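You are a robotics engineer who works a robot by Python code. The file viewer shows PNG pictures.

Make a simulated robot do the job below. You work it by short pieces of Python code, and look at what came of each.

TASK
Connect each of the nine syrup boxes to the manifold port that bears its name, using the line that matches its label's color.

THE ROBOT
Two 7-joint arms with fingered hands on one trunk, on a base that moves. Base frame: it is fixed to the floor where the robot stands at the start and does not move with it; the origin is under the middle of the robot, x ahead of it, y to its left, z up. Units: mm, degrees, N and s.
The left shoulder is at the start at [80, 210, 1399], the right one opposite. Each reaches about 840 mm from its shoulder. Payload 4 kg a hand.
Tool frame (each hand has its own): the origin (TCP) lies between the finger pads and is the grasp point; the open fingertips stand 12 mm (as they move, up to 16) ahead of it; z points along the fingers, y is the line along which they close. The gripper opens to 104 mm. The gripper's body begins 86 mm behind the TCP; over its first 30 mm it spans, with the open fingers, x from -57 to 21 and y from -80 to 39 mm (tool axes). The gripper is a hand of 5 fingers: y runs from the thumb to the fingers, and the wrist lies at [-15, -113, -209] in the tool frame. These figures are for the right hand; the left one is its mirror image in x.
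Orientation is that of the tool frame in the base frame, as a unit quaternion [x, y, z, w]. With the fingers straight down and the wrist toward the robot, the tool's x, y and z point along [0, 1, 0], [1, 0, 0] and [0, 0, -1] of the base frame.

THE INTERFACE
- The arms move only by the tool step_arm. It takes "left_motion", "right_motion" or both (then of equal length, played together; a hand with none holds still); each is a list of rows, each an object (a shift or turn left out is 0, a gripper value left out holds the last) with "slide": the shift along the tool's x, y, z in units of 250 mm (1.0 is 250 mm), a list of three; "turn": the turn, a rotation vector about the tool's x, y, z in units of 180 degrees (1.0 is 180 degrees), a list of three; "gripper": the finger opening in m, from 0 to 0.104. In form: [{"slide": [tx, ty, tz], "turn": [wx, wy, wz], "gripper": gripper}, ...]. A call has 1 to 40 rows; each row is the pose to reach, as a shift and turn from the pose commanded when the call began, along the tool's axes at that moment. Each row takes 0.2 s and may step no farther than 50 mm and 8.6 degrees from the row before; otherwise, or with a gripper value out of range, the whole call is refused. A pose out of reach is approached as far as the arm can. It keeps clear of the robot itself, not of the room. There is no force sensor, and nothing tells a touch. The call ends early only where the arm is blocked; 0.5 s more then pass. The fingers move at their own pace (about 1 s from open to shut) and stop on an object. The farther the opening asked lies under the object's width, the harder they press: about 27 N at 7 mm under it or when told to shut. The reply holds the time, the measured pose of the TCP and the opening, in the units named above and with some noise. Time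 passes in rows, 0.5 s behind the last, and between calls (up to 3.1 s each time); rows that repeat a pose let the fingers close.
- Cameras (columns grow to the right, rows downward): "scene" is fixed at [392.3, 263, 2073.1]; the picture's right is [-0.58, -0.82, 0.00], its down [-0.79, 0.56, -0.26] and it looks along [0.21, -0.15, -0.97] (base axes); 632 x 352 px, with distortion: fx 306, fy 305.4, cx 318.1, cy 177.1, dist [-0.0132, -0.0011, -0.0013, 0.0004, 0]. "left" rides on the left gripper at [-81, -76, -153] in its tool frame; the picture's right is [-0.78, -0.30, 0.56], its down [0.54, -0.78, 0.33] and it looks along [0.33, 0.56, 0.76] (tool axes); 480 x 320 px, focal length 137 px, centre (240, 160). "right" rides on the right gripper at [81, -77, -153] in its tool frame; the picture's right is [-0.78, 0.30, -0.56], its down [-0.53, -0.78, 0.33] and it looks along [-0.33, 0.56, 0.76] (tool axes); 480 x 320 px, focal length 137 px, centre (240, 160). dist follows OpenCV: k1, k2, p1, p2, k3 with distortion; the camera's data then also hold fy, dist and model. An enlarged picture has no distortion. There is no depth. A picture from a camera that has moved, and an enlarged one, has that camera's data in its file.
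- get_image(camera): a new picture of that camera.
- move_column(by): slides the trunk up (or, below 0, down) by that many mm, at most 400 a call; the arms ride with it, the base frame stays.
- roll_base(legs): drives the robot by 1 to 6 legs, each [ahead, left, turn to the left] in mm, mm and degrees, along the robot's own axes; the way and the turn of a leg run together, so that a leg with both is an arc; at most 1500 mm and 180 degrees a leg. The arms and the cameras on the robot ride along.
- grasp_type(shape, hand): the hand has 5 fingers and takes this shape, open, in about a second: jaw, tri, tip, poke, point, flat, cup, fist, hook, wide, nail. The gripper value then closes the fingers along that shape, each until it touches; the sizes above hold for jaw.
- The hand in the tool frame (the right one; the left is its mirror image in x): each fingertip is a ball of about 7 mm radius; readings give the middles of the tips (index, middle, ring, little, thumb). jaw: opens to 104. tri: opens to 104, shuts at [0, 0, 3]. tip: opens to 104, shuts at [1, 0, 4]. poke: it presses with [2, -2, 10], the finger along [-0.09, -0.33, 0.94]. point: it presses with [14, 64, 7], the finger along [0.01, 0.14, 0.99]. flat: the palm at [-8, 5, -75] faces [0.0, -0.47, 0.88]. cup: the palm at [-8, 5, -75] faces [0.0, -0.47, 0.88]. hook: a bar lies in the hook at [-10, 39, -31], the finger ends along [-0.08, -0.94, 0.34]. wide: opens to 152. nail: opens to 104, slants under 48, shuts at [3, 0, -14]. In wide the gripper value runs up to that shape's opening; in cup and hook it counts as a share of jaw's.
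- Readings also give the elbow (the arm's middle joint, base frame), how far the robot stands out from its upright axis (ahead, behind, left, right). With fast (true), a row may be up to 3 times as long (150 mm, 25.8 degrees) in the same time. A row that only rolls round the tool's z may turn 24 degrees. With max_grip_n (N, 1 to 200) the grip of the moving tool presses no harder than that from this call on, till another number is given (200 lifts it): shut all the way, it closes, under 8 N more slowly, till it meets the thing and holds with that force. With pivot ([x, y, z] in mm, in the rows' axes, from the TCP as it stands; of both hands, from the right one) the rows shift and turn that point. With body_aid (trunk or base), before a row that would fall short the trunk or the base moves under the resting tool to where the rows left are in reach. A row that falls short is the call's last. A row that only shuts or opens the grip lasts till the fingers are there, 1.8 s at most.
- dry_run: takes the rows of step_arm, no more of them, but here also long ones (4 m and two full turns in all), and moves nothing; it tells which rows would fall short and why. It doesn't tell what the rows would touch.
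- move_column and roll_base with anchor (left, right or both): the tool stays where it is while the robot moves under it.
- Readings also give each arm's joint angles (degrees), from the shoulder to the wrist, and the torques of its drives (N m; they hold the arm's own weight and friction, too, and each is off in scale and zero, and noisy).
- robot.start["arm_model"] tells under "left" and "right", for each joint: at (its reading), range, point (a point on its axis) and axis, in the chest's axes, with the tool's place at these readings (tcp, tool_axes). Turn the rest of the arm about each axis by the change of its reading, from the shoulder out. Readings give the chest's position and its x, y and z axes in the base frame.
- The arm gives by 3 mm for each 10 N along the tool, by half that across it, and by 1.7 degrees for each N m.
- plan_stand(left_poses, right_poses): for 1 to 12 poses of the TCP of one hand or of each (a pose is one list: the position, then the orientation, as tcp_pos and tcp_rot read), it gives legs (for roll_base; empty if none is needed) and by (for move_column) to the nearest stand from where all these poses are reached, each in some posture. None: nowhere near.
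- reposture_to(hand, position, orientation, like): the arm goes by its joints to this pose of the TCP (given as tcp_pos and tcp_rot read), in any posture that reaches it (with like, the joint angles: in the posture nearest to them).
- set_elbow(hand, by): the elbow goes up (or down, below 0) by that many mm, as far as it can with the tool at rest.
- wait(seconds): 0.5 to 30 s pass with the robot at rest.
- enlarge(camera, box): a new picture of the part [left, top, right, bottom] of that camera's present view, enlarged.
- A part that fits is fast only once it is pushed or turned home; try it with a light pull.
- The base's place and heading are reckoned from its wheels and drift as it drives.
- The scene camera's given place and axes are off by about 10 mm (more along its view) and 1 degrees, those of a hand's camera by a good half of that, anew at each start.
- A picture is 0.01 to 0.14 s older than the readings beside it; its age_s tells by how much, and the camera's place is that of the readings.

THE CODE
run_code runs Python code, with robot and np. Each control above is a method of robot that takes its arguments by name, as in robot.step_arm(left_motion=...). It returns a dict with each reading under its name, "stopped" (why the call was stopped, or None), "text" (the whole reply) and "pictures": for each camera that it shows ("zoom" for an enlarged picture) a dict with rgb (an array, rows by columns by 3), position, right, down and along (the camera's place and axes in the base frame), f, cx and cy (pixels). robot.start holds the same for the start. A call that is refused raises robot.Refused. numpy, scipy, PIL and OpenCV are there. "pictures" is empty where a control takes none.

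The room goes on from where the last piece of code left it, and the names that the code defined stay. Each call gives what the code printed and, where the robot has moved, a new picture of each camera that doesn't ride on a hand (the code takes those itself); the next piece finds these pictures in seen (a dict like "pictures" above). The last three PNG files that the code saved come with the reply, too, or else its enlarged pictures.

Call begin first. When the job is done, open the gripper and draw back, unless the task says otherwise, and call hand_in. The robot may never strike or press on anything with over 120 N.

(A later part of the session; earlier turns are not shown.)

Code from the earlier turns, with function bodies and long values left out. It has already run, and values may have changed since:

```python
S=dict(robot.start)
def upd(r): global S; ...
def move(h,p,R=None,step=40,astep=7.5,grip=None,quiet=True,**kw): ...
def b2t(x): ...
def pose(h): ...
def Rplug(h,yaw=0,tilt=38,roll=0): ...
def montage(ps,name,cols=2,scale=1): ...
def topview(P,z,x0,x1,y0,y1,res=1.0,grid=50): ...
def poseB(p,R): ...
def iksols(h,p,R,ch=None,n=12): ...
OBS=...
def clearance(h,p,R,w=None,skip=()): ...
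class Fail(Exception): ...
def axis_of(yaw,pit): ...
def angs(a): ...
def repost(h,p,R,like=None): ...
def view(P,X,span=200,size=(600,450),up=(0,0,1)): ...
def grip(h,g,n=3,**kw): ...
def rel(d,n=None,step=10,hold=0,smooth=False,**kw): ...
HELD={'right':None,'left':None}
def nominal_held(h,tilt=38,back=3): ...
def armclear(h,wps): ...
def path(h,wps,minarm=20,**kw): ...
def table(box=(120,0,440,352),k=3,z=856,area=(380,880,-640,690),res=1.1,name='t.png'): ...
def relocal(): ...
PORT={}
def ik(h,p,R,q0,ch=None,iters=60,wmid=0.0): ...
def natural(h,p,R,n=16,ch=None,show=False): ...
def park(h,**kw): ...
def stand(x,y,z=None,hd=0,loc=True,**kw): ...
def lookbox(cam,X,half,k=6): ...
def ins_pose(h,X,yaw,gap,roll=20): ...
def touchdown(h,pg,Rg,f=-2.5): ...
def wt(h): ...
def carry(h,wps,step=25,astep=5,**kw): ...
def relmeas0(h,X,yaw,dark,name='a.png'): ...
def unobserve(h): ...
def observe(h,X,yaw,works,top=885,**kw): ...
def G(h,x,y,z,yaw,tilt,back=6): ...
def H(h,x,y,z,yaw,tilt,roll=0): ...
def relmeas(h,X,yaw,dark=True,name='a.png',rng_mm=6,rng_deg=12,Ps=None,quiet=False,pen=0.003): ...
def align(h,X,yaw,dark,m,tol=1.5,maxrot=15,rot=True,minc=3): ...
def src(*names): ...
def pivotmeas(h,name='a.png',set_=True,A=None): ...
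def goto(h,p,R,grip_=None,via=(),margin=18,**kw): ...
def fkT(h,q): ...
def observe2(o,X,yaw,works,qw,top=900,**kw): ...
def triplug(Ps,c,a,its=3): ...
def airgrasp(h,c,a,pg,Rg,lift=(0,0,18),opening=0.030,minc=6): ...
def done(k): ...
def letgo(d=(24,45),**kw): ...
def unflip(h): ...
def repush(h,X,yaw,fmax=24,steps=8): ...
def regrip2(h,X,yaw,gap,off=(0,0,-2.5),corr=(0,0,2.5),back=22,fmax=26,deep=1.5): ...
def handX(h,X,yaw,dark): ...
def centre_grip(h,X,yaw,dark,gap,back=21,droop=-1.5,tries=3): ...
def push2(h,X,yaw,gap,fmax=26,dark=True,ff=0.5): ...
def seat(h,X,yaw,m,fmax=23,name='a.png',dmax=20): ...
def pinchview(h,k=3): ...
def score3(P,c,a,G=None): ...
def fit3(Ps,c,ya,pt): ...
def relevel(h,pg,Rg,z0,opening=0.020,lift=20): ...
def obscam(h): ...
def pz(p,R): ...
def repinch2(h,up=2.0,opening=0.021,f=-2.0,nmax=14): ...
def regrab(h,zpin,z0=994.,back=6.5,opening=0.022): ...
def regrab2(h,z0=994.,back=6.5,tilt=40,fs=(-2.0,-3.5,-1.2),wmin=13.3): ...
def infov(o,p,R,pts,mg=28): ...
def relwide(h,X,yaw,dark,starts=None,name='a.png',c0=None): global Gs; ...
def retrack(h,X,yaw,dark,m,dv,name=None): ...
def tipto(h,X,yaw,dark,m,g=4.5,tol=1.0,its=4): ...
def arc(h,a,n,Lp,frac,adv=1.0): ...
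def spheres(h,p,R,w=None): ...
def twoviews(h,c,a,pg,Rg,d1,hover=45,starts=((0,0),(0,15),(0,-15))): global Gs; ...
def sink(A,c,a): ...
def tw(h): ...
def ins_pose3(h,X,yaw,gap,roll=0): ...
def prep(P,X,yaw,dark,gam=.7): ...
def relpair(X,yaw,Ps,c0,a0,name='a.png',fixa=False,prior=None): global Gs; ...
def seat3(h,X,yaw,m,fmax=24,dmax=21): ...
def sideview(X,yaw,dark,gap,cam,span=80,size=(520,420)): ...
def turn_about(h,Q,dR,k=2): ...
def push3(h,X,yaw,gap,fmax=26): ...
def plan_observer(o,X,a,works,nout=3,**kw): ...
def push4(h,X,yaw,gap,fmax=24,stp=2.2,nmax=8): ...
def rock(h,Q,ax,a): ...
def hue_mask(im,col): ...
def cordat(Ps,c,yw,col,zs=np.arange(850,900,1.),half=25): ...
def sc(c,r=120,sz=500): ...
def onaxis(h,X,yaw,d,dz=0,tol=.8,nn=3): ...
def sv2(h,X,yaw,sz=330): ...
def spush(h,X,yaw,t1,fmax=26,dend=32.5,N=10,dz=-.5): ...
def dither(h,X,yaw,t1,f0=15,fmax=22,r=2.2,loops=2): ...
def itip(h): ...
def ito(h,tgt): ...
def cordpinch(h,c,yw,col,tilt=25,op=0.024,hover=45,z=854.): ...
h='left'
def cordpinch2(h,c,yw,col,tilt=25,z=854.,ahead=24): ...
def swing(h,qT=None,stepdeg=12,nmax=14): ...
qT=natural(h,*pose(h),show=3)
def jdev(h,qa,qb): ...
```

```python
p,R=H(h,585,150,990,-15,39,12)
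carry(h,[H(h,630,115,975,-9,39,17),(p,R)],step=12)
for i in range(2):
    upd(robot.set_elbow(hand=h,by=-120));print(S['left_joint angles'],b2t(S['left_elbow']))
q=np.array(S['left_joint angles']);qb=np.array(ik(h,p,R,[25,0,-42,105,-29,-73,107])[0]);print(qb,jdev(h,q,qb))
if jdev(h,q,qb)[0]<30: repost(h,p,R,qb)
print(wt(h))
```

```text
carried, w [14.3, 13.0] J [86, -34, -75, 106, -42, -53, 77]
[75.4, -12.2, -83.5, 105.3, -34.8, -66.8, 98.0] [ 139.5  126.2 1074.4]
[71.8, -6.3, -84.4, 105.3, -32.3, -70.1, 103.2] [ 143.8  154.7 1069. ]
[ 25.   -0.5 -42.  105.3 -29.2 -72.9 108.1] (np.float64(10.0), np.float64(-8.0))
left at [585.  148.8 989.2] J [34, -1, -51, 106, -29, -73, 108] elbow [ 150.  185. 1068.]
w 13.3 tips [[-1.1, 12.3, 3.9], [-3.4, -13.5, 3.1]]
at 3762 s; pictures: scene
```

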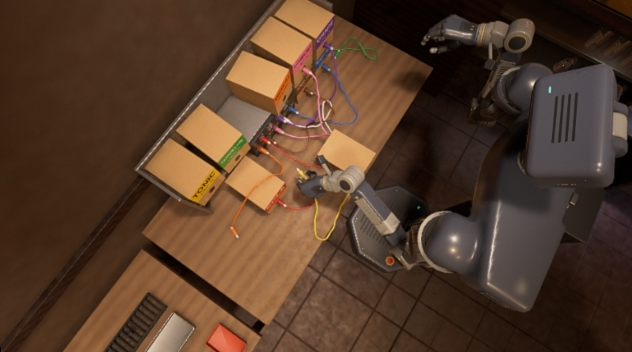

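```python
carry(h,[H(h,630,115,975,-9,39,17),H(h,670,85,968,-3,39,22)],step=12)
stand(195,-60,None,0,loc=False,anchor='left');print(S['left_joint angles'],b2t(S['left_elbow']),wt(h))
carry(h,[H(h,715,60,968,0,39,25)],step=10)
relocal()
P=table((160,70,480,350),3,area=(330,900,-100,690),res=.8);print(wt(h),pose('right')[0])
```

```text
carried, w [13.3, 14.0] J [11, 26, -49, 81, -14, -83, 143]
chest [ 195.8  -58.2 1366. ] heading 1.4
[24.9, 2.9, -51.3, 101.4, -27.7, -81.6, 131.3] [ 263.6  171.  1065.2] w 14.1 tips [[-1.2, 11.4, 3.1], [-3.3, -14.1, 1.6]]
carried, w [14.1] J [16, 17, -51, 92, -18, -86, 143]
drift [0.29, -0.07, -0.25] n 249 med 0.29
w 14.1 tips [[-1.2, 11.4, 3.1], [-3.3, -14.1, 1.6]] [ 547.4 -390.8 1258.8]
at 3771 s; pictures: scene, t.png
```

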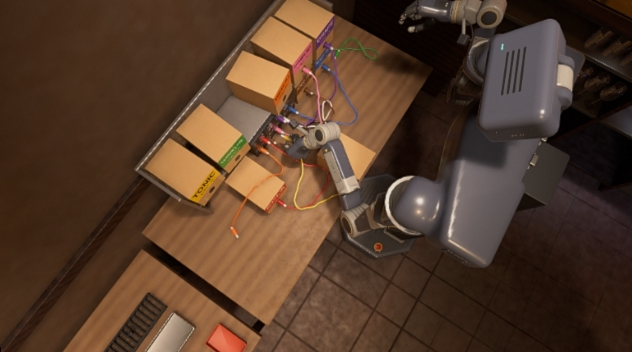

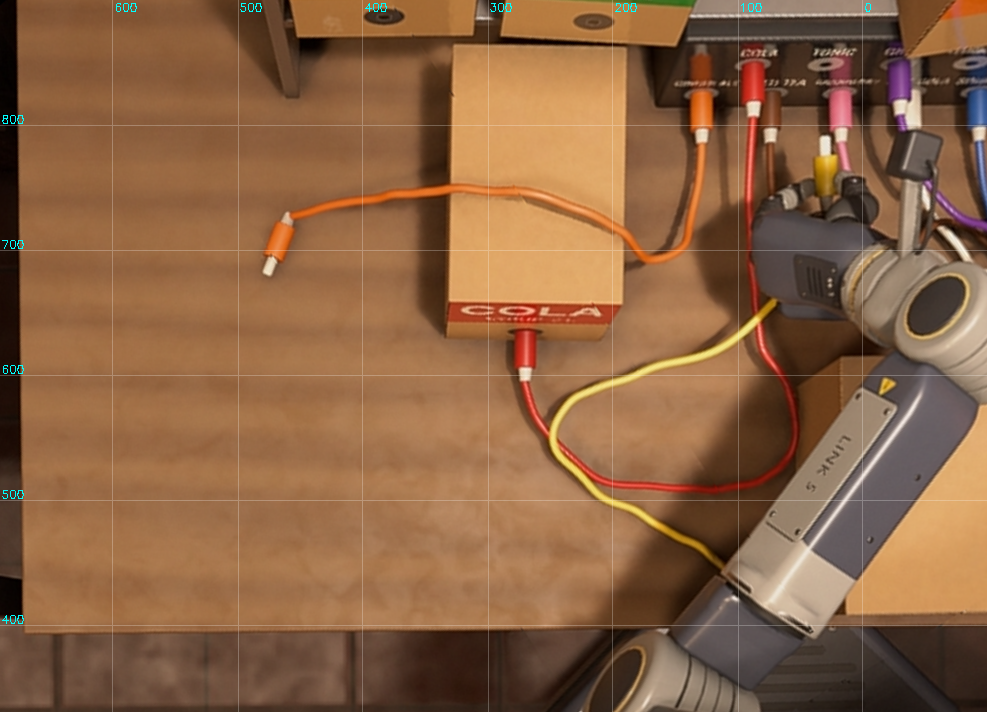

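```python
X=np.array(PORT['tonic'],float);yaw=.6;dark=False;n=axis_of(yaw,0)
pivotmeas(h,set_=True)
OBS['redp']=([776,99,935],[815,115,952]);OBS['purp']=([776,-9,935],[815,8,952])
for r in(15,20,25,30,35,40):
    w=ins_pose(h,X,yaw,-14,r);print(r,clearance(h,*w,14,('lower',)),clearance(h,*w,29,('lower','ginger')))
```

```text
pivot (nose up) 11.2 coarse 15.0 ahead 6.6 off 0.3 len 38.2 score 0.52 [np.float64(0.27), np.float64(0.32), np.float64(0.4), np.float64(0.47), np.float64(0.47), np.float64(0.52), np.float64(0.52), np.float64(0.42), np.float64(0.41), np.float64(0.33), np.float64(0.26)]
15 (np.float64(-24.0), 'ginger', 20) (np.float64(4.1), 'redp', 2)
20 (np.float64(-23.7), 'ginger', 20) (np.float64(2.3), 'redp', 2)
25 (np.float64(-9.3), 'ginger', 20) (np.float64(1.4), 'redp', 2)
30 (np.float64(1.4), 'redp', 3) (np.float64(0.9), 'redp', 2)
35 (np.float64(-3.0), 'redp', 3) (np.float64(-3.0), 'redp', 3)
40 (np.float64(-7.5), 'redp', 3) (np.float64(-7.5), 'redp', 3)
at 3771 s; pictures: a.png
```

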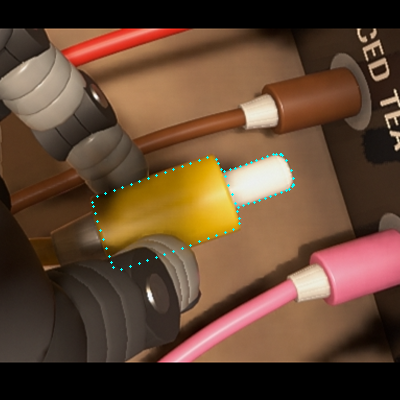

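```python
hk=HELD[h];HELD[h]=nominal_held(h,39,6)
w1=ins_pose(h,X,yaw,14,28);w2=ins_pose(h,X,yaw,-14,28);HELD[h]=hk
for r in(15,20,25,30):
    HELD[h]=nominal_held(h,39,6);w=ins_pose(h,X,yaw,-14,r);print(r,clearance(h,*w,14,('lower','redp')),clearance(h,*w,14,('lower','ginger')))
HELD[h]=hk
observe('right',X,yaw,[w1,w2,pose(h)],top=985,minang=28)
carry(h,[H(h,745,54,950,0,39,27)],step=8)
m=relmeas0(h,X,yaw,dark)
```

```text
15 (np.float64(9.7), 'ginger', 20) (np.float64(10.0), 'redp', 8)
20 (np.float64(9.8), 'ginger', 20) (np.float64(7.8), 'redp', 3)
25 (np.float64(13.2), 'ginger', 20) (np.float64(4.2), 'redp', 3)
30 (np.float64(22.2), 'ginger', 20) (np.float64(0.9), 'redp', 3)
observer poses 25 18
right at [ 759.9 -239.6 1122.1] err [-0.4  1.  -1.6] ang 0.2 clear (np.float64(34.0), 'cran', 1) J [42, 39, -36, 44, 131, -96, -134] elbow [ 409. -393. 1121.]
observer camera [ 642. -367. 1047.]
carried, w [15.2] J [14, 21, -49, 84, -14, -80, 146]
ok  gap 33.9 left 1.9 up 12.1 | yaw 2.5 pitch 14.5 | disc [0.94, 0.54] plug [0.6, 0.29] res 0.1 offpinch 2.3 ahead 6.2 w 15.2
at 3779 s; pictures: scene, a.png
```

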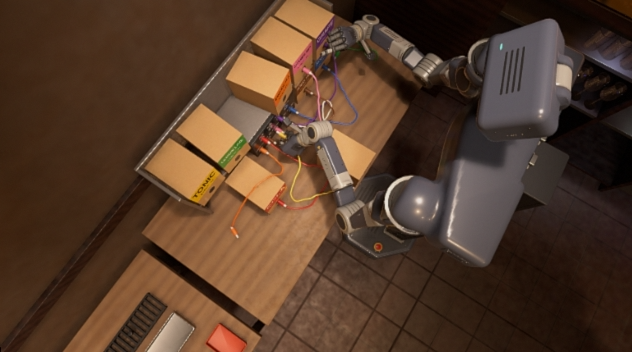

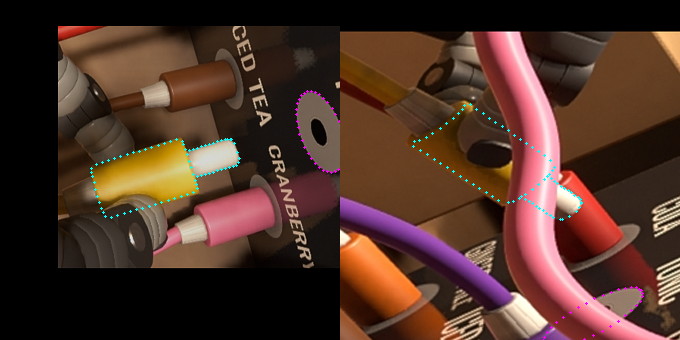

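```python
for r in(25,28,31,34):
    print(r,[ (g,)+tuple(clearance(h,*ins_pose(h,X,yaw,g,r),14,('lower',))) for g in(4,-3,-7)])
camok=lambda c:(c[2]-943)>0.55*np.hypot(*(c[:2]-X[:2]))
observe('right',X,yaw,[w1,w2,pose(h),ins_pose(h,X,yaw,0,30)],top=985,minang=28,camok=camok)
m=relmeas0(h,X,yaw,dark)
```

```text
25 [(4, np.float64(-7.8), 'ginger', 20), (-3, np.float64(-8.8), 'ginger', 20), (-7, np.float64(-8.8), 'ginger', 20)]
28 [(4, np.float64(1.9), 'ginger', 20), (-3, np.float64(1.3), 'ginger', 20), (-7, np.float64(1.3), 'ginger', 20)]
31 [(4, np.float64(8.6), 'redp', 2), (-3, np.float64(6.1), 'redp', 2), (-7, np.float64(5.0), 'redp', 3)]
34 [(4, np.float64(8.2), 'redp', 2), (-3, np.float64(5.1), 'redp', 3), (-7, np.float64(2.6), 'redp', 3)]
observer poses 25 24
   x clearance (np.float64(5.4), 'cran', 1)
right at [ 860.1 -206.  1243. ] err [ 1.2 -0.  -1. ] ang 0.4 clear (np.float64(25.3), 'cran', 1) J [34, 57, -34, 49, 123, -81, -140] elbow [ 481. -405. 1188.]
observer camera [ 752. -345. 1174.]
BAD gap 32.9 left 3.8 up 10.9 | yaw 6.3 pitch 12.6 | disc [0.94, 0.32] plug [0.6, 0.38] res 1.4 offpinch 3.2 ahead 6.7 w 14.5
at 3784 s; pictures: scene, a.png
```

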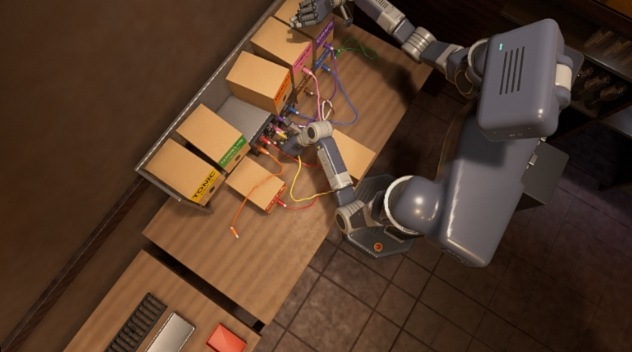

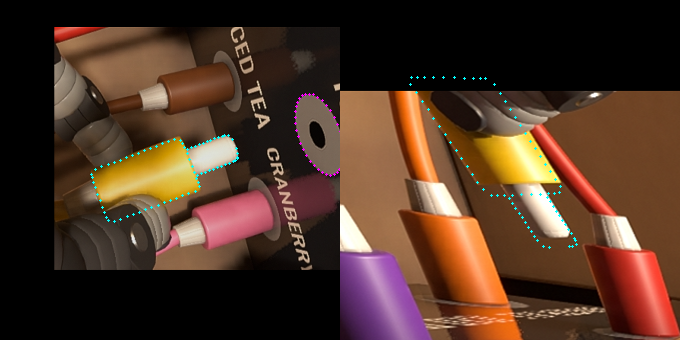

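```python
camok=lambda c:(c[2]-943)>0.5*np.hypot(*(c[:2]-X[:2])) and c[0]<680
observe('right',X,yaw,[w1,w2,pose(h),ins_pose(h,X,yaw,0,31)],top=985,minang=26,camok=camok,n=8000)
HELD[h]=hk;m=relmeas0(h,X,yaw,dark)
```

```text
observer poses 25 24
right at [ 749.8  -92.4 1206.1] err [-2.5  1.5  2.3] ang 0.6 clear (np.float64(45.4), 'grape', 20) J [42, 25, -47, 95, 97, -59, -162] elbow [ 357. -355. 1086.]
observer camera [ 667. -239. 1120.]
ok  gap 33.4 left 2.6 up 11.2 | yaw 3.8 pitch 13.4 | disc [0.94, 0.95] plug [0.6, 0.46] res 0.1 offpinch 4.2 ahead 7.7 w 14.5
at 3787 s; pictures: scene, a.png
```

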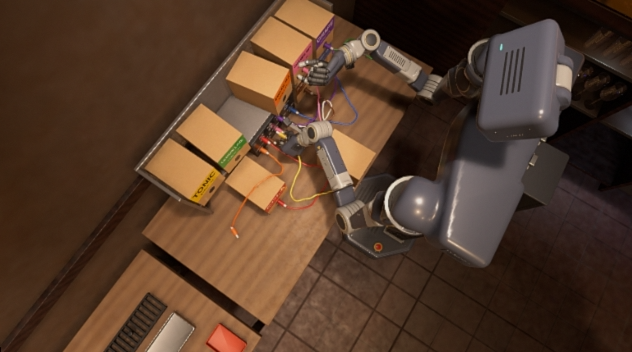

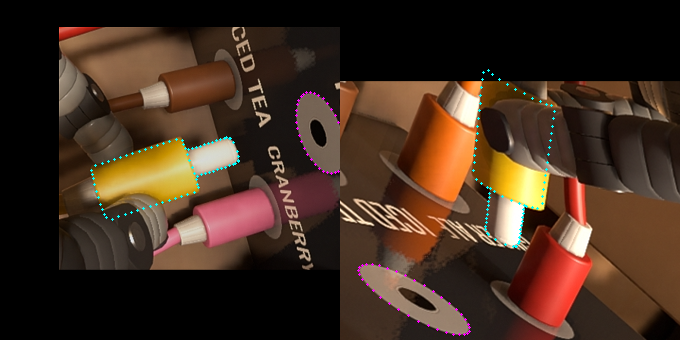

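```python
def tip_pose(h,X,yaw,gap,tilt,roll,dyaw=0):
    R=H(h,0,0,0,yaw+dyaw,tilt,roll)[1];a=R.apply(HELD[h][1]);return X-axis_of(yaw,0)*gap-a*28-R.apply(HELD[h][0]),R
for tl in(28,30,32,34):
    for r in(26,29,32):
        w=tip_pose(h,X,yaw,-14,tl,r);print(tl,r,angs(w[1].apply(HELD[h][1])).round(1),clearance(h,*w,14,('lower','redp')),clearance(h,*w,14,('lower','ginger'))[0],armclear(h,[w])[0])
```

```text
28 26 [-0.2  3.5] (np.float64(-2.1), 'ginger', 20) 3.5 58
28 29 [-0.   3.6] (np.float64(7.8), 'ginger', 20) 2.6 69
28 32 [0.2 3.6] (np.float64(17.7), 'ginger', 20) -0.2 78
30 26 [0.7 5.3] (np.float64(-0.8), 'ginger', 20) 3.9 59
30 29 [0.9 5.3] (np.float64(8.5), 'ginger', 20) 1.2 68
30 32 [1.2 5.3] (np.float64(18.1), 'ginger', 20) -1.4 79
32 26 [1.5 7.1] (np.float64(1.7), 'ginger', 20) 2.5 60
32 29 [1.9 7.1] (np.float64(10.2), 'ginger', 20) 0.1 69
32 32 [2.3 7. ] (np.float64(19.1), 'ginger', 20) -2.3 78
34 26 [2.4 8.9] (np.float64(5.1), 'ginger', 20) 1.5 61
34 29 [2.9 8.8] (np.float64(12.6), 'ginger', 20) -0.7 70
34 32 [3.3 8.7] (np.float64(20.9), 'ginger', 20) -2.7 79
at 3787 s; pictures: none, as the robot has not moved
```

```python
w=tip_pose(h,X,yaw,12,26.5,29.5,.6);path(h,[w],step=8,astep=3,minclear=3)
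m=relmeas(h,X,yaw,dark)
```

```text
left at [766.3  57.8 945.4] err [ 0.8  0.1 -1.9] ang 0.2 clear (np.float64(13.3), 'redp', 2) J [12, 32, -46, 75, 3, -84, 136] elbow [ 406.  200. 1104.]
ok  gap 9.7 left 3.2 up 1.0 | yaw 0.1 pitch 3.6 | disc [0.85, 0.94] plug [0.56, 0.52] res 0.2 offpinch 1.3 ahead 9.1 w 14.0
at 3790 s; pictures: scene, a.png
```

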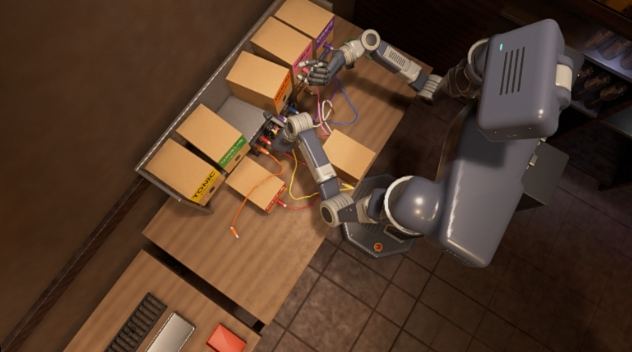

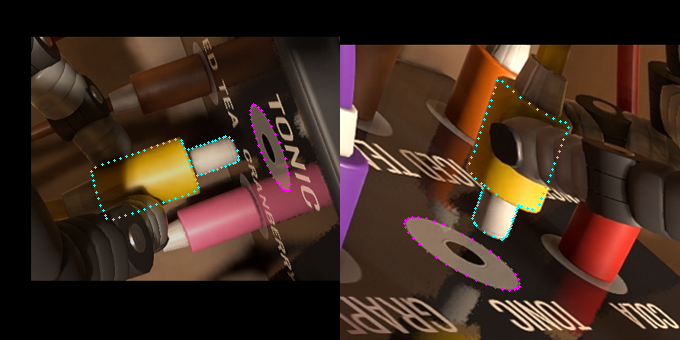

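```python
m=align(h,X,yaw,dark,m,rot=False,minc=0)
seat(h,X,yaw,m)
```

```text
ok  gap 5.7 left 1.2 up 0.3 | yaw 3.0 pitch 4.1 | disc [0.82, 0.87] plug [0.58, 0.48] res 0.0 offpinch 1.9 ahead 8.7 w 14.0
BAD gap 5.7 left -1.6 up 1.3 | yaw 5.7 pitch 2.8 | disc [0.84, 0.95] plug [0.25, 0.15] res 0.5 offpinch 4.3 ahead 7.0 w 13.1
Traceback (most recent call last):
  File "code401", line 1, in <module>
    m=align(h,X,yaw,dark,m,rot=False,minc=0)
  File "code130", line 46, in align
    if not m['ok']: raise Fail('bad measurement')
                    ^^^^^^^^^^^^^^^^^^^^^^^^^^^^^
Fail: bad measurement
at 3798 s; pictures: scene, a.png
```

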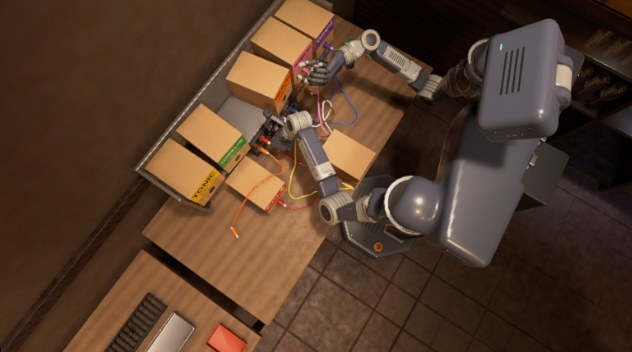

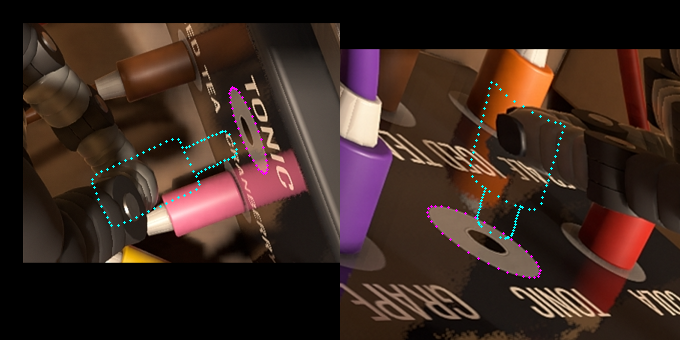

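```python
print(wt(h));rel({h:[-45,10,15]},step=12);grip(h,0.03,2)
path(h,[H(h,660,120,1080,0,39,20)],quiet=True)
goto(h,[600,450,1250],Rplug(h,-20,39))
P=table((200,60,420,260),4,area=(380,880,-200,400),res=.6)
```

```text
w 13.1 tips [[-1.3, 12.0, 4.0], [-2.6, -13.1, 2.9]]
at 3805 s; pictures: scene, t.png
```

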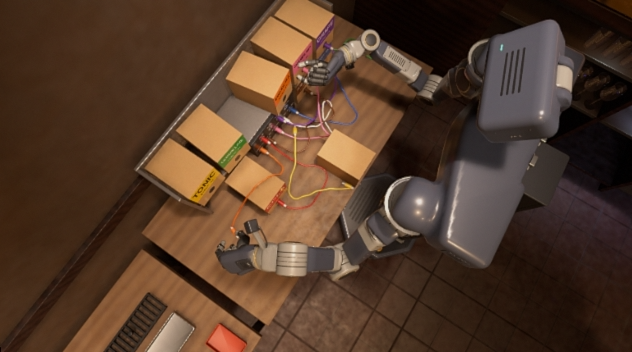

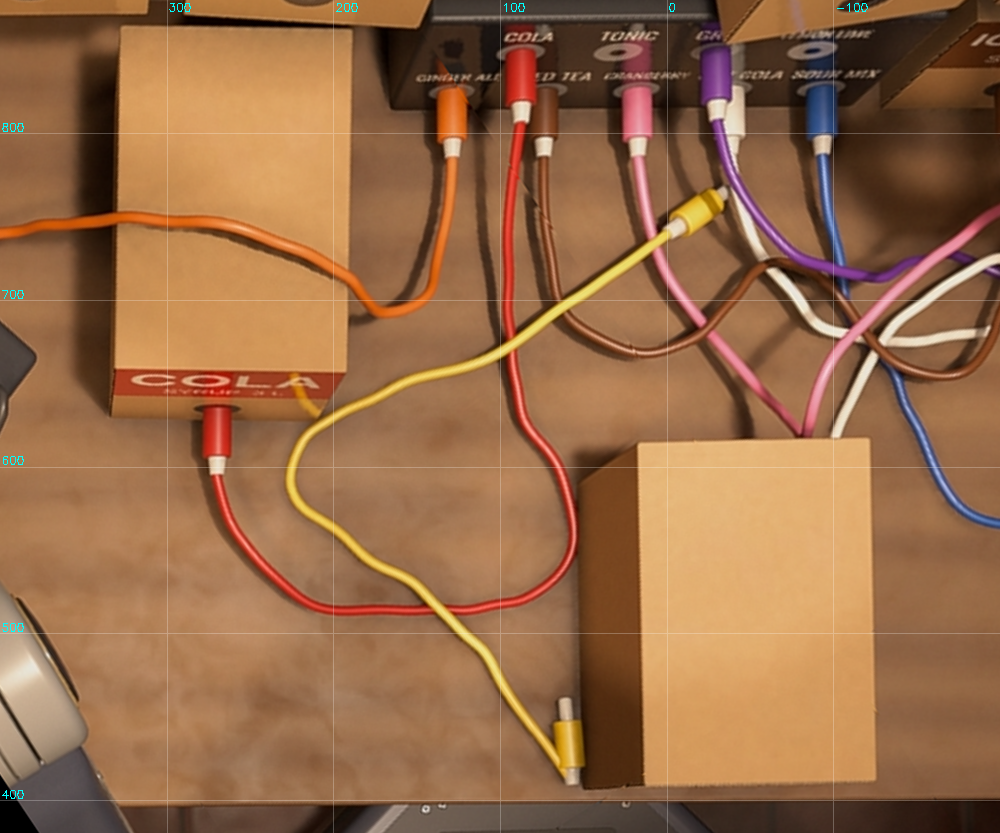

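```python
unobserve('right');park('right',fw=380,side=340)
goto(h,[600,300,1150],Rplug(h,-60,30));stand(110,-40,1385,0)
c=np.array([543.,172,856]);pg,Rg=G(h,*c,-125,20,back=0);print(clearance(h,pg,Rg,24,('table',)),natural(h,pg,Rg,show=2))
B=lookbox('scene',c,70)
goto(h,pg+[0,0,170],Rg,grip_=0.024);path(h,[(pg+[0,0,50],Rg)],quiet=True,step=20)
A=lookbox(h,c+[-10,-15,0],70);montage([topview(A,858,480,600,100,220,.3,20),topview(B,858,480,600,100,220,.3,20)],'a.png',2);print(A.pos,S['left_joint angles'])
```

```text
drift [-0.07, -0.91, 0.43] n 308 med 0.35
chest [ 111.3  -35.4 1381.5] heading 1.4
    35 44 [ 55.  16. -46.  68.  53. -71. -54.] [ 210.  239. 1089.]
    35 44 [ 55.  16. -45.  68.  53. -71. -54.] [ 210.  238. 1089.]
(np.float64(15.8), 'cola', 14) [ 55.2  15.7 -45.7  67.8  53.4 -71.  -53.6]
[ 468.8  197.7 1077.7] [58.5, 15.1, -46.8, 78.9, 51.3, -78.6, -47.0]
at 3818 s; pictures: scene, a.png
```

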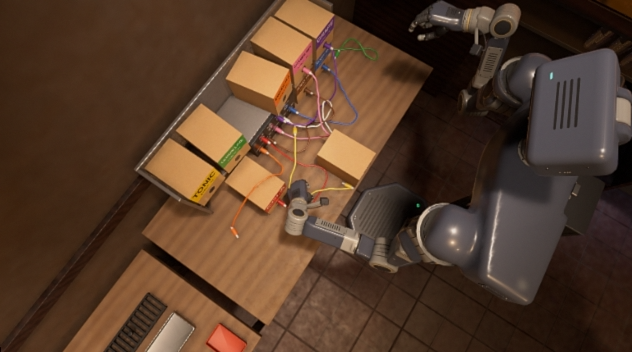

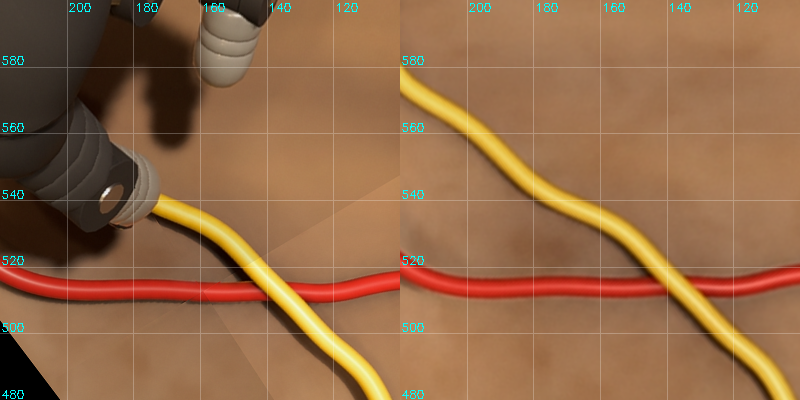

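```python
pg,Rg=G(h,546,182,856,-122,20,back=0);move(h,pg+[0,0,22],Rg,step=12);print(touchdown(h,pg,Rg,-1.5));rel({h:[0,0,1.5]},hold=1)
grip(h,0.018,1);grip(h,0.0,7,max_grip_n=8);print(wt(h));rel({h:[0,0,25]},step=6,hold=1);p=pose(h)[0]
montage([view(lookbox(h,p,50),p,100,(400,400))],'a.png',1);print(wt(h))
```

```text
(np.float64(-3.5383784520964037), array([0.4, 0.8, 0.4]))
w 8.4 tips [[-1.6, 8.6, 3.7], [-0.3, -10.1, 2.3]]
w 8.0 tips [[-1.2, 9.9, 2.7], [-0.3, -8.1, 2.6]]
at 3828 s; pictures: scene, a.png
```

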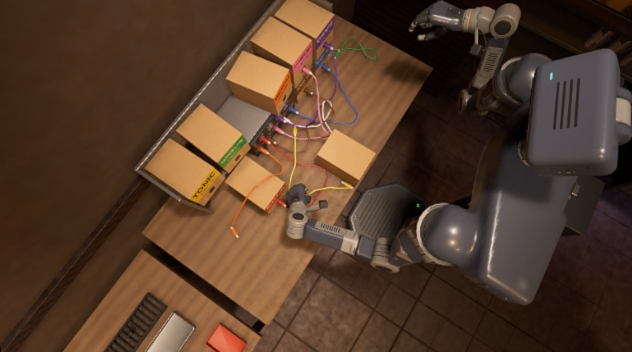

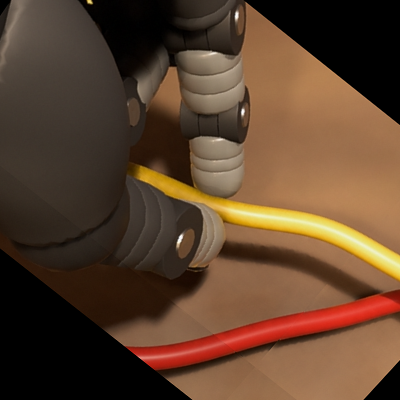

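```python
path(h,[H(h,540,215,950,-115,20,0),H(h,535,300,985,-105,20,0),H(h,530,380,975,-100,20,0)],step=12,astep=4,quiet=True)
print(wt(h),S['left_joint angles']);P=table((160,70,480,350),3,area=(330,900,-100,690),res=.8)
```

```text
w 7.7 tips [[-1.2, 9.9, 2.7], [-0.3, -9.1, 2.5]] [73.8, 26.1, -34.4, 76.2, 54.7, -86.6, -42.9]
at 3833 s; pictures: scene, t.png
```

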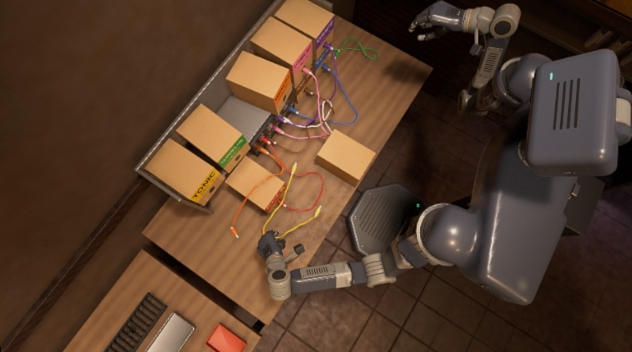

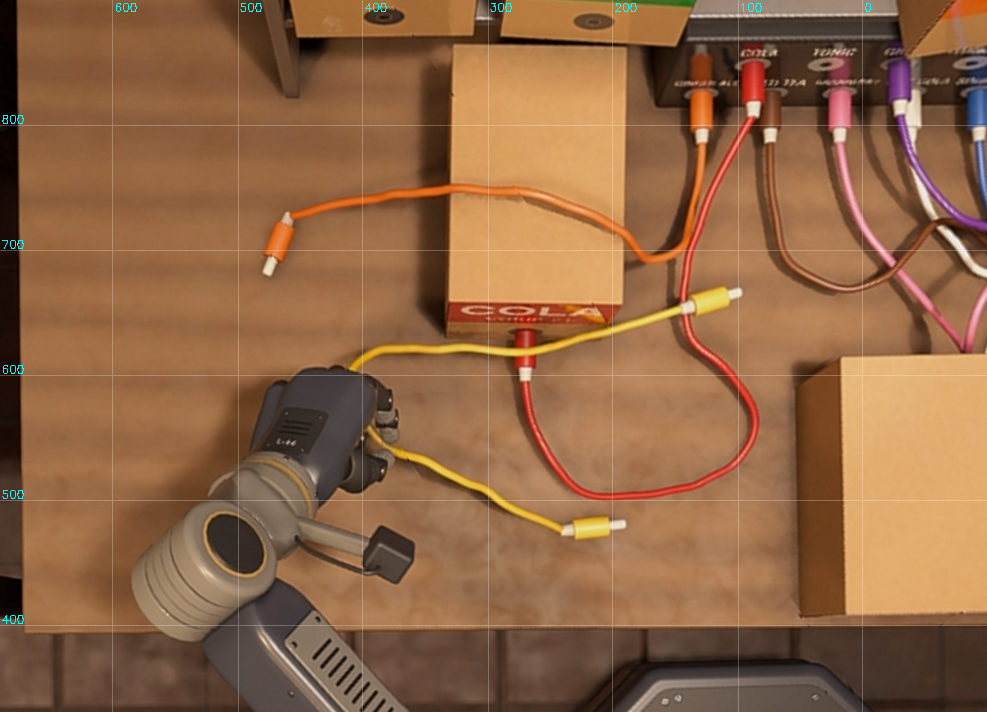

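```python
path(h,[H(h,560,330,1080,-100,25,0),H(h,580,300,1200,-95,35,0),H(h,580,330,1300,-90,45,0)],step=14,astep=4,quiet=True)
print(wt(h),S['left_joint angles']);im1=sc([580,280,1050],260)
path(h,[H(h,580,590,1300,-90,45,0)],step=16,astep=4,quiet=True);upd(robot.wait(seconds=2))
print(wt(h),S['left_joint angles']);montage([im1,sc([580,560,1050],260)],'a.png',2)
```

```text
w 2.7 tips [[-1.4, 7.7, 3.6], [-0.3, -8.4, 3.5]] [62.4, 58.5, -23.4, 83.7, 83.2, -103.4, 16.2]
Traceback (most recent call last):
  File "code406", line 3, in <module>
    path(h,[H(h,580,590,1300,-90,45,0)],step=16,astep=4,quiet=True);upd(robot.wait(seconds=2))
    ~~~~^^^^^^^^^^^^^^^^^^^^^^^^^^^^^^^^^^^^^^^^^^^^^^^^^^^^^^^^^^^
  File "code44", line 13, in path
    return _path(h,wps,**kw)
  File "code20", line 35, in path
    if 'every row is in reach' not in t: raise Fail(t)
                                         ^^^^^^^^^^^^^
Fail: left hand would fall short: row 1 (row 1: joint 4 at its end (1 is at the shoulder); short by 43.0 mm and 0.0 degrees; no clear posture reaches the last pose from here; it does with the base 71.0 mm ahead and 71.0 to the left; it does with the tool turned by [25.0, -6.0, 15.0] degrees about the base axes; with body_aid the robot looks for a place from which the rows are in reach)
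at 3841 s; pictures: scene, 4296_zoom.png
```

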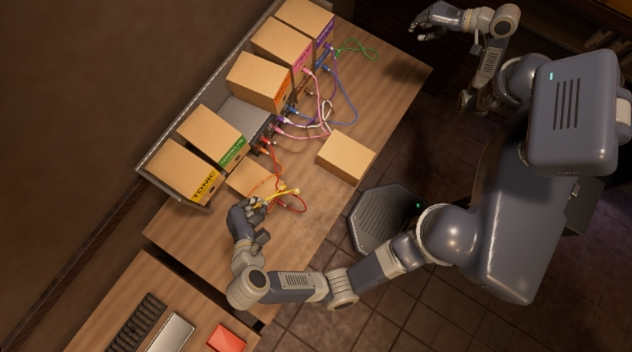

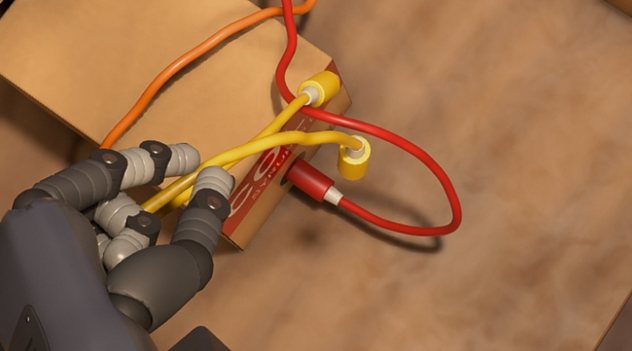

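```python
goto('right',[560,-120,1150],Rplug('right',75,55))
c=np.array([620,210,1000.]);montage([view(lookbox('right',c,200),c,420,(700,700)),sc(c,150,700)],'a.png',2)
```

```text
at 3848 s; pictures: scene, a.png
```

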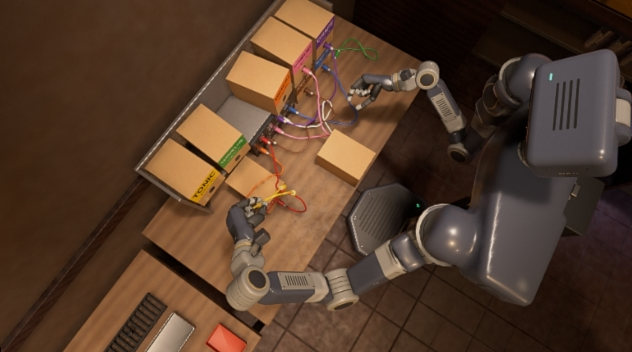

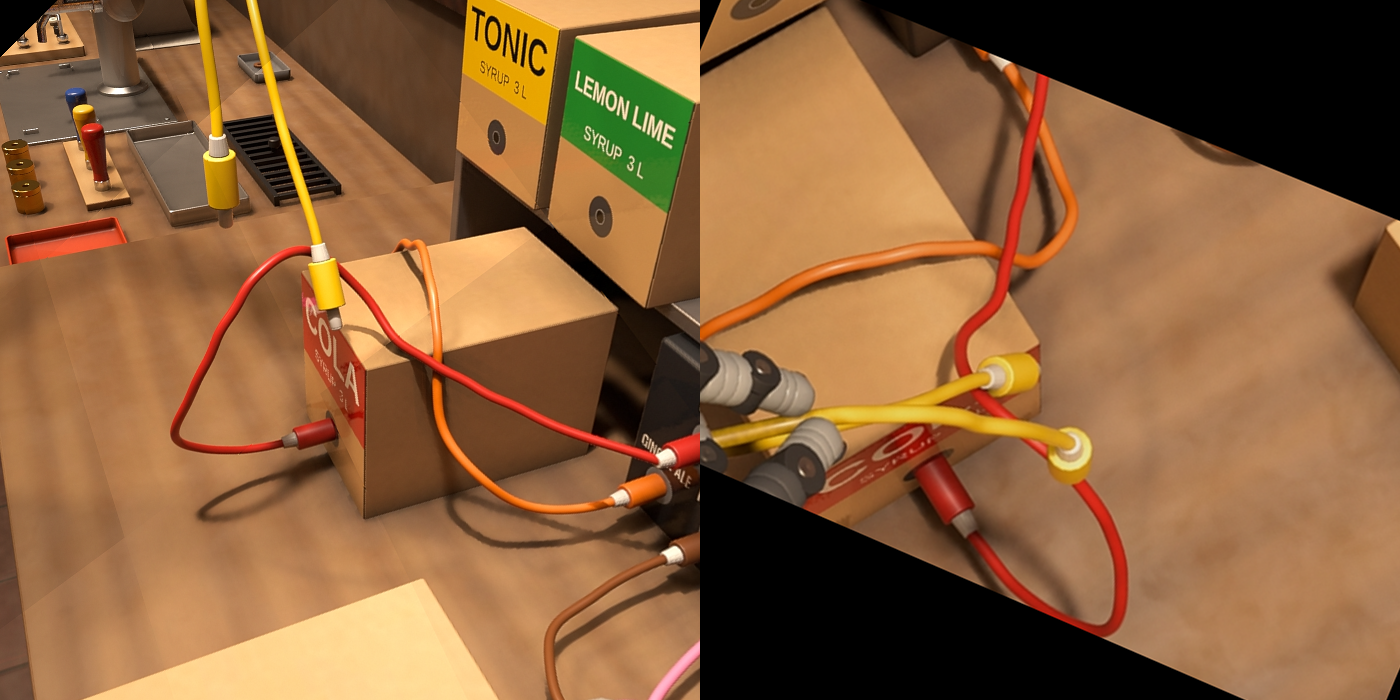

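```python
path(h,[H(h,590,200,1240,-90,45,0),H(h,600,120,1200,-90,45,0)],step=12,astep=4,quiet=True,minarm=15);upd(robot.wait(seconds=1))
c=np.array([620,160,960.]);montage([view(lookbox('right',c,200),c,420,(700,700)),sc(c,150,700)],'a.png',2);print(wt(h))
```

```text
w 0.9 tips [[-1.4, 7.7, 3.6], [-0.4, -9.2, 3.7]]
at 3854 s; pictures: scene, a.png
```

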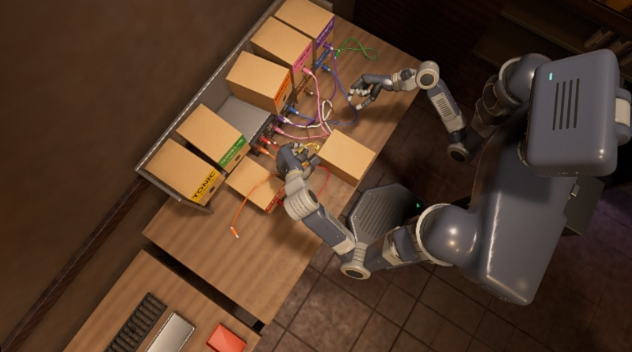

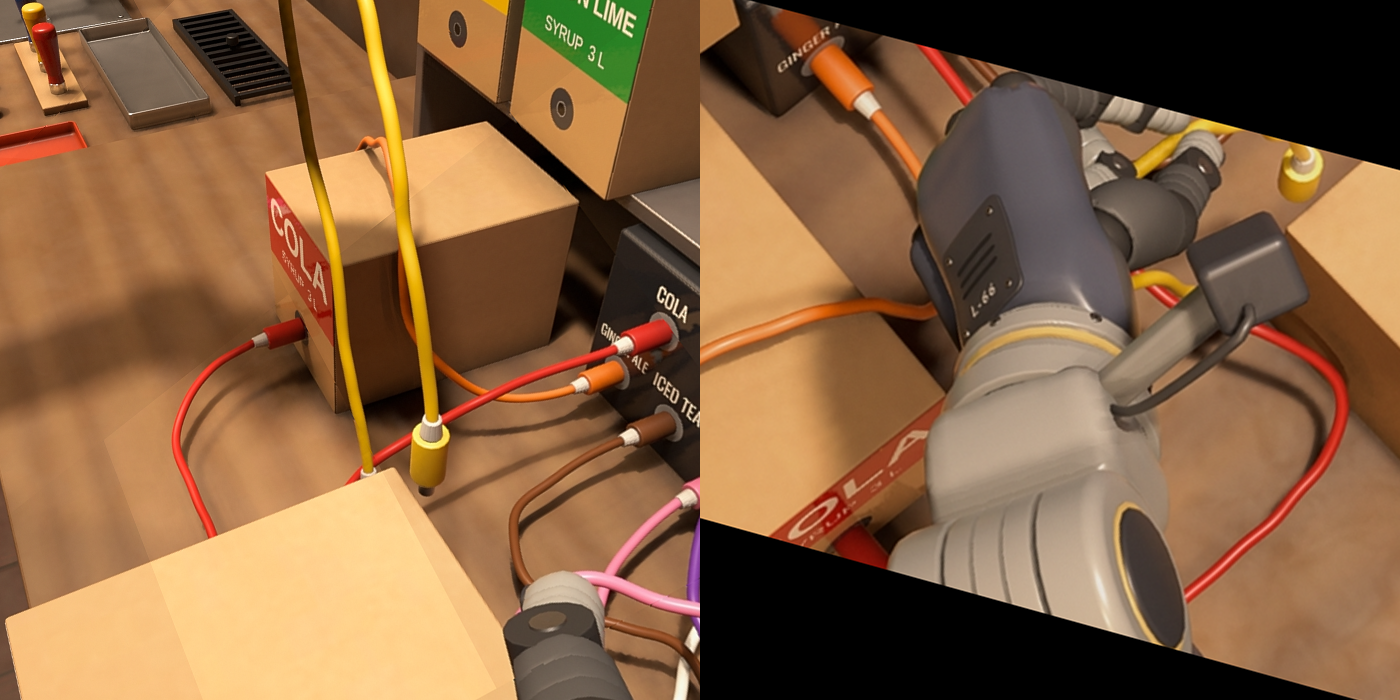

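```python
path(h,[H(h,600,110,1320,-90,50,0)],step=12,astep=4,quiet=True,minarm=15);upd(robot.wait(seconds=1))
c=np.array([600,120,1000.]);montage([view(lookbox('right',c,200),c,420,(700,700))],'a.png',1);print(wt(h),S['left_joint angles'])
```

```text
w 0.0 tips [[-1.4, 7.7, 3.6], [-0.4, -6.6, 3.0]] [43.2, 52.5, -30.8, 108.5, 70.8, -90.7, 48.7]
at 3870 s; pictures: scene, a.png
```

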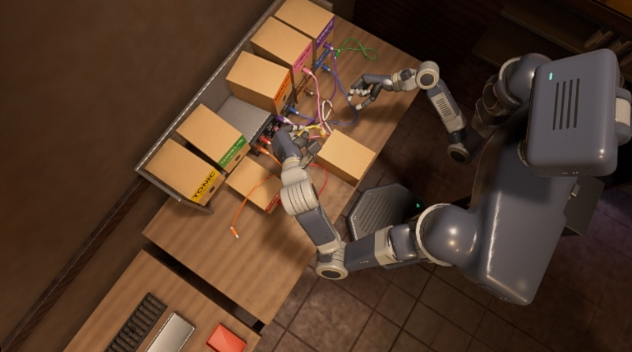

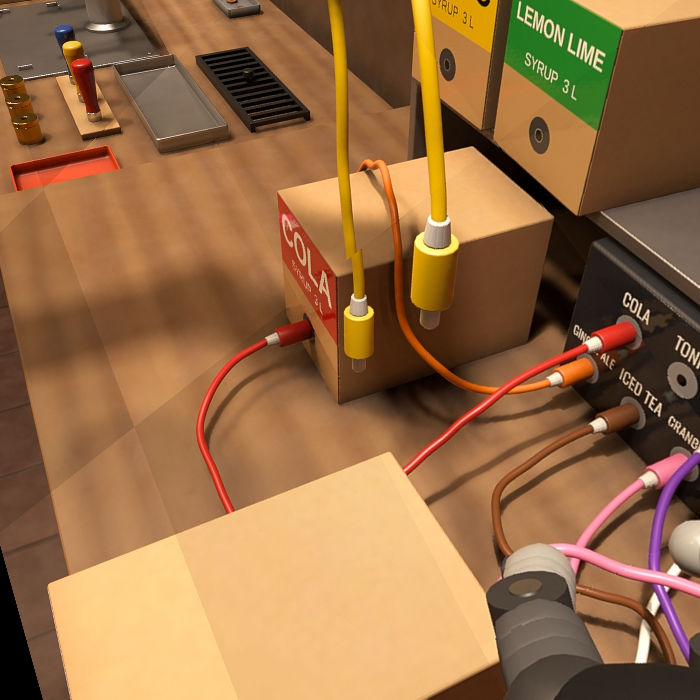

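```python
park('right',fw=380,side=340)
path(h,[H(h,540,150,1320,-90,50,0)],step=14,quiet=True)
stand(111,300,None,0,loc=False);print(pose(h)[0],wt(h))
path(h,[H(h,660,590,1300,-110,45,0)],step=16,astep=4,quiet=True);upd(robot.wait(seconds=2))
print(wt(h),S['left_joint angles']);P=table((130,70,450,350),3,area=(330,900,0,690),res=.8)
```

```text
chest [ 112.6  299.9 1380.2] heading 1.2
[ 539.7  486.6 1320.9] w 0.0 tips [[-1.4, 7.7, 3.6], [-0.4, -6.6, 3.0]]
w 0.0 tips [[-1.4, 7.7, 3.6], [-0.4, -6.6, 3.0]] [44.1, 69.1, -26.0, 60.6, 85.8, -101.9, 1.7]
at 3888 s; pictures: scene, t.png
```

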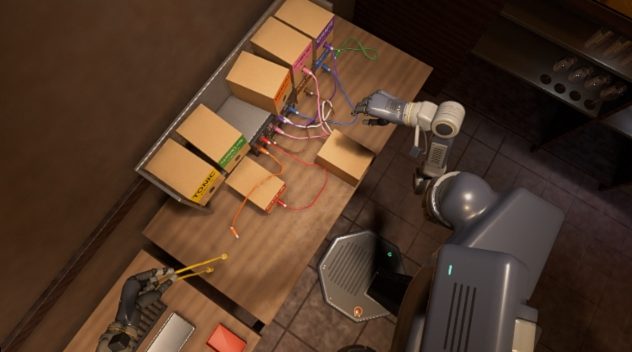

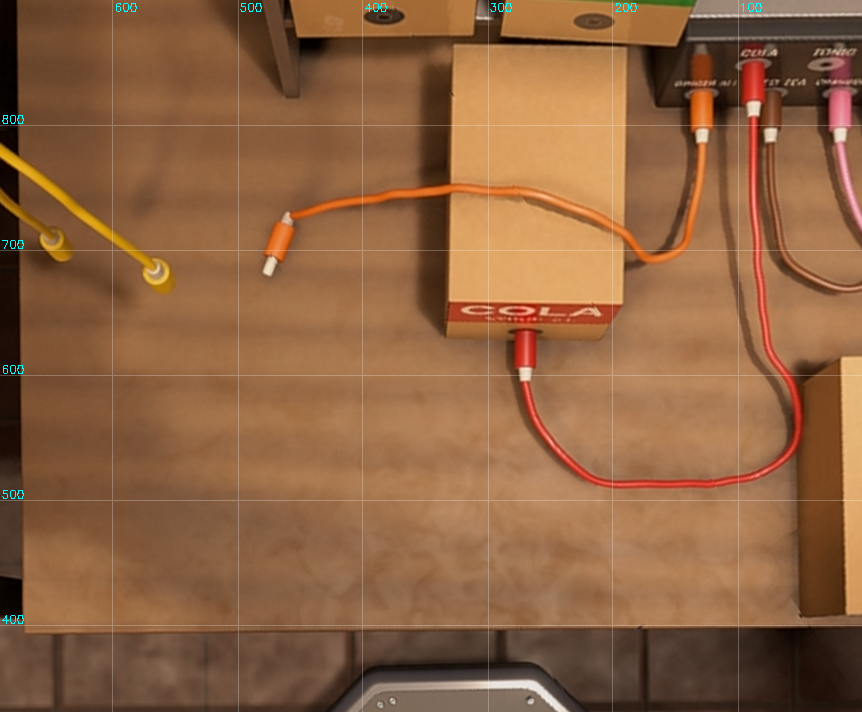

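```python
for x_ in(760,730,700):
    try: path(h,[H(h,x_,590,1200,-105,35,0)],step=14,astep=4,quiet=True);break
    except Fail as e: print(x_,str(e)[:100])
upd(robot.wait(seconds=1))
path(h,[H(h,x_-10,585,1165,-105,35,0),H(h,650,545,1070,-105,30,0),H(h,580,500,970,-105,25,0),H(h,540,475,900,-105,25,0)],step=12,astep=4,quiet=True)
print(wt(h),S['left_joint angles']);P=table((130,70,450,350),3,area=(330,900,0,690),res=.8)
```

```text
w 0.0 tips [[-1.4, 7.7, 3.6], [-0.6, -8.3, 3.9]] [62.0, 0.8, -45.9, 86.3, 41.5, -68.6, -33.0]
at 3905 s; pictures: scene, t.png
```

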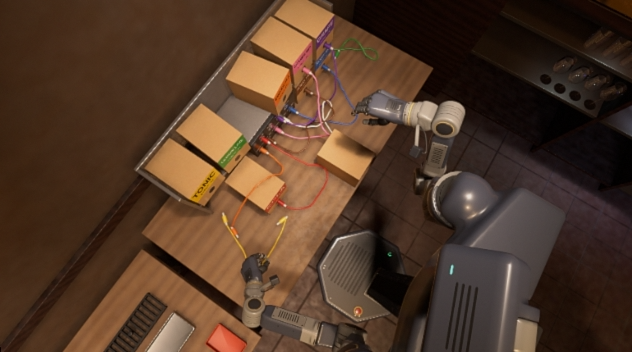

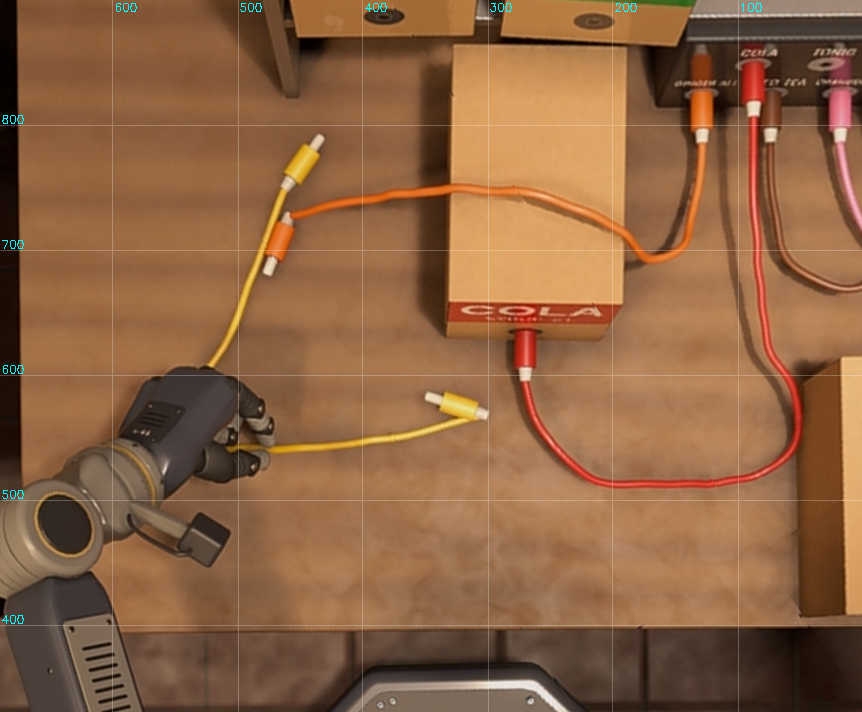

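```python
path(h,[H(h,520,520,880,-105,25,0),H(h,490,575,872,-100,25,0)],step=9,astep=4,quiet=True,skip=('table',))
print(wt(h),S['left_joint angles']);P=table((130,70,450,350),3,area=(330,900,0,690),res=.8)
```

```text
w 0.0 tips [[-1.4, 7.7, 3.6], [1.4, -8.0, 4.3]] [72.3, -0.7, -32.5, 81.9, 43.7, -76.9, -51.5]
at 3908 s; pictures: scene, t.png
```

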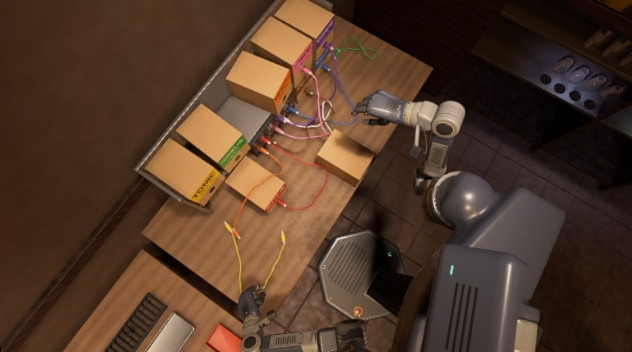

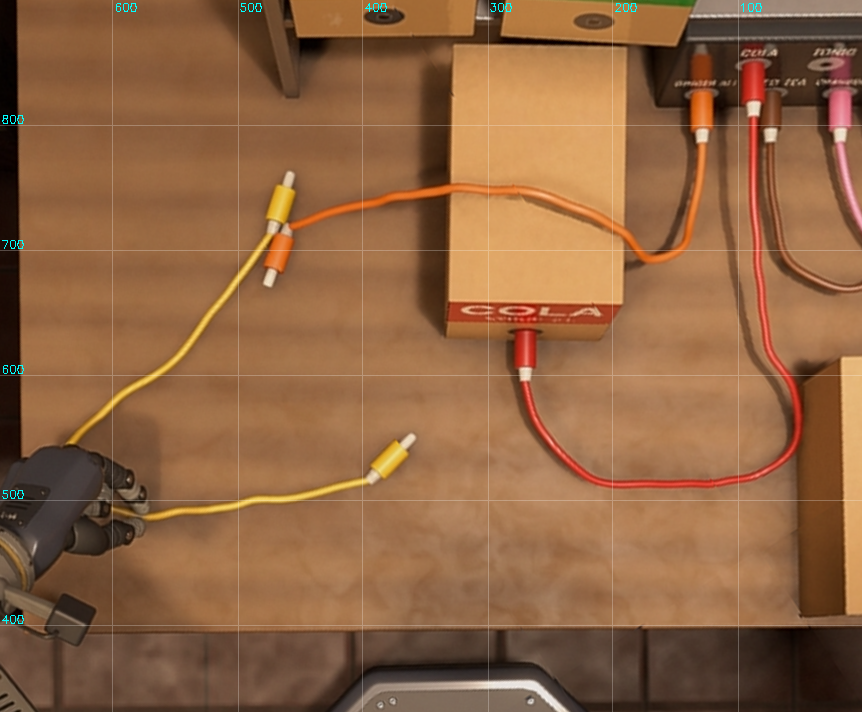

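```python
rel({h:[0,0,-5]},hold=1);grip(h,0.026,3,max_grip_n=200);rel({h:[0,0,60]},step=12)
goto(h,[600,520,1200],Rplug(h,-45,39));stand(111,100,1375,0)
P=table((130,70,450,350),3,area=(330,900,0,690),res=.8)
```

```text
drift [1.84, -1.24, -0.41] n 278 med 0.39
chest [ 111.4   97.2 1378.6] heading 1.8
at 3917 s; pictures: scene, t.png
```

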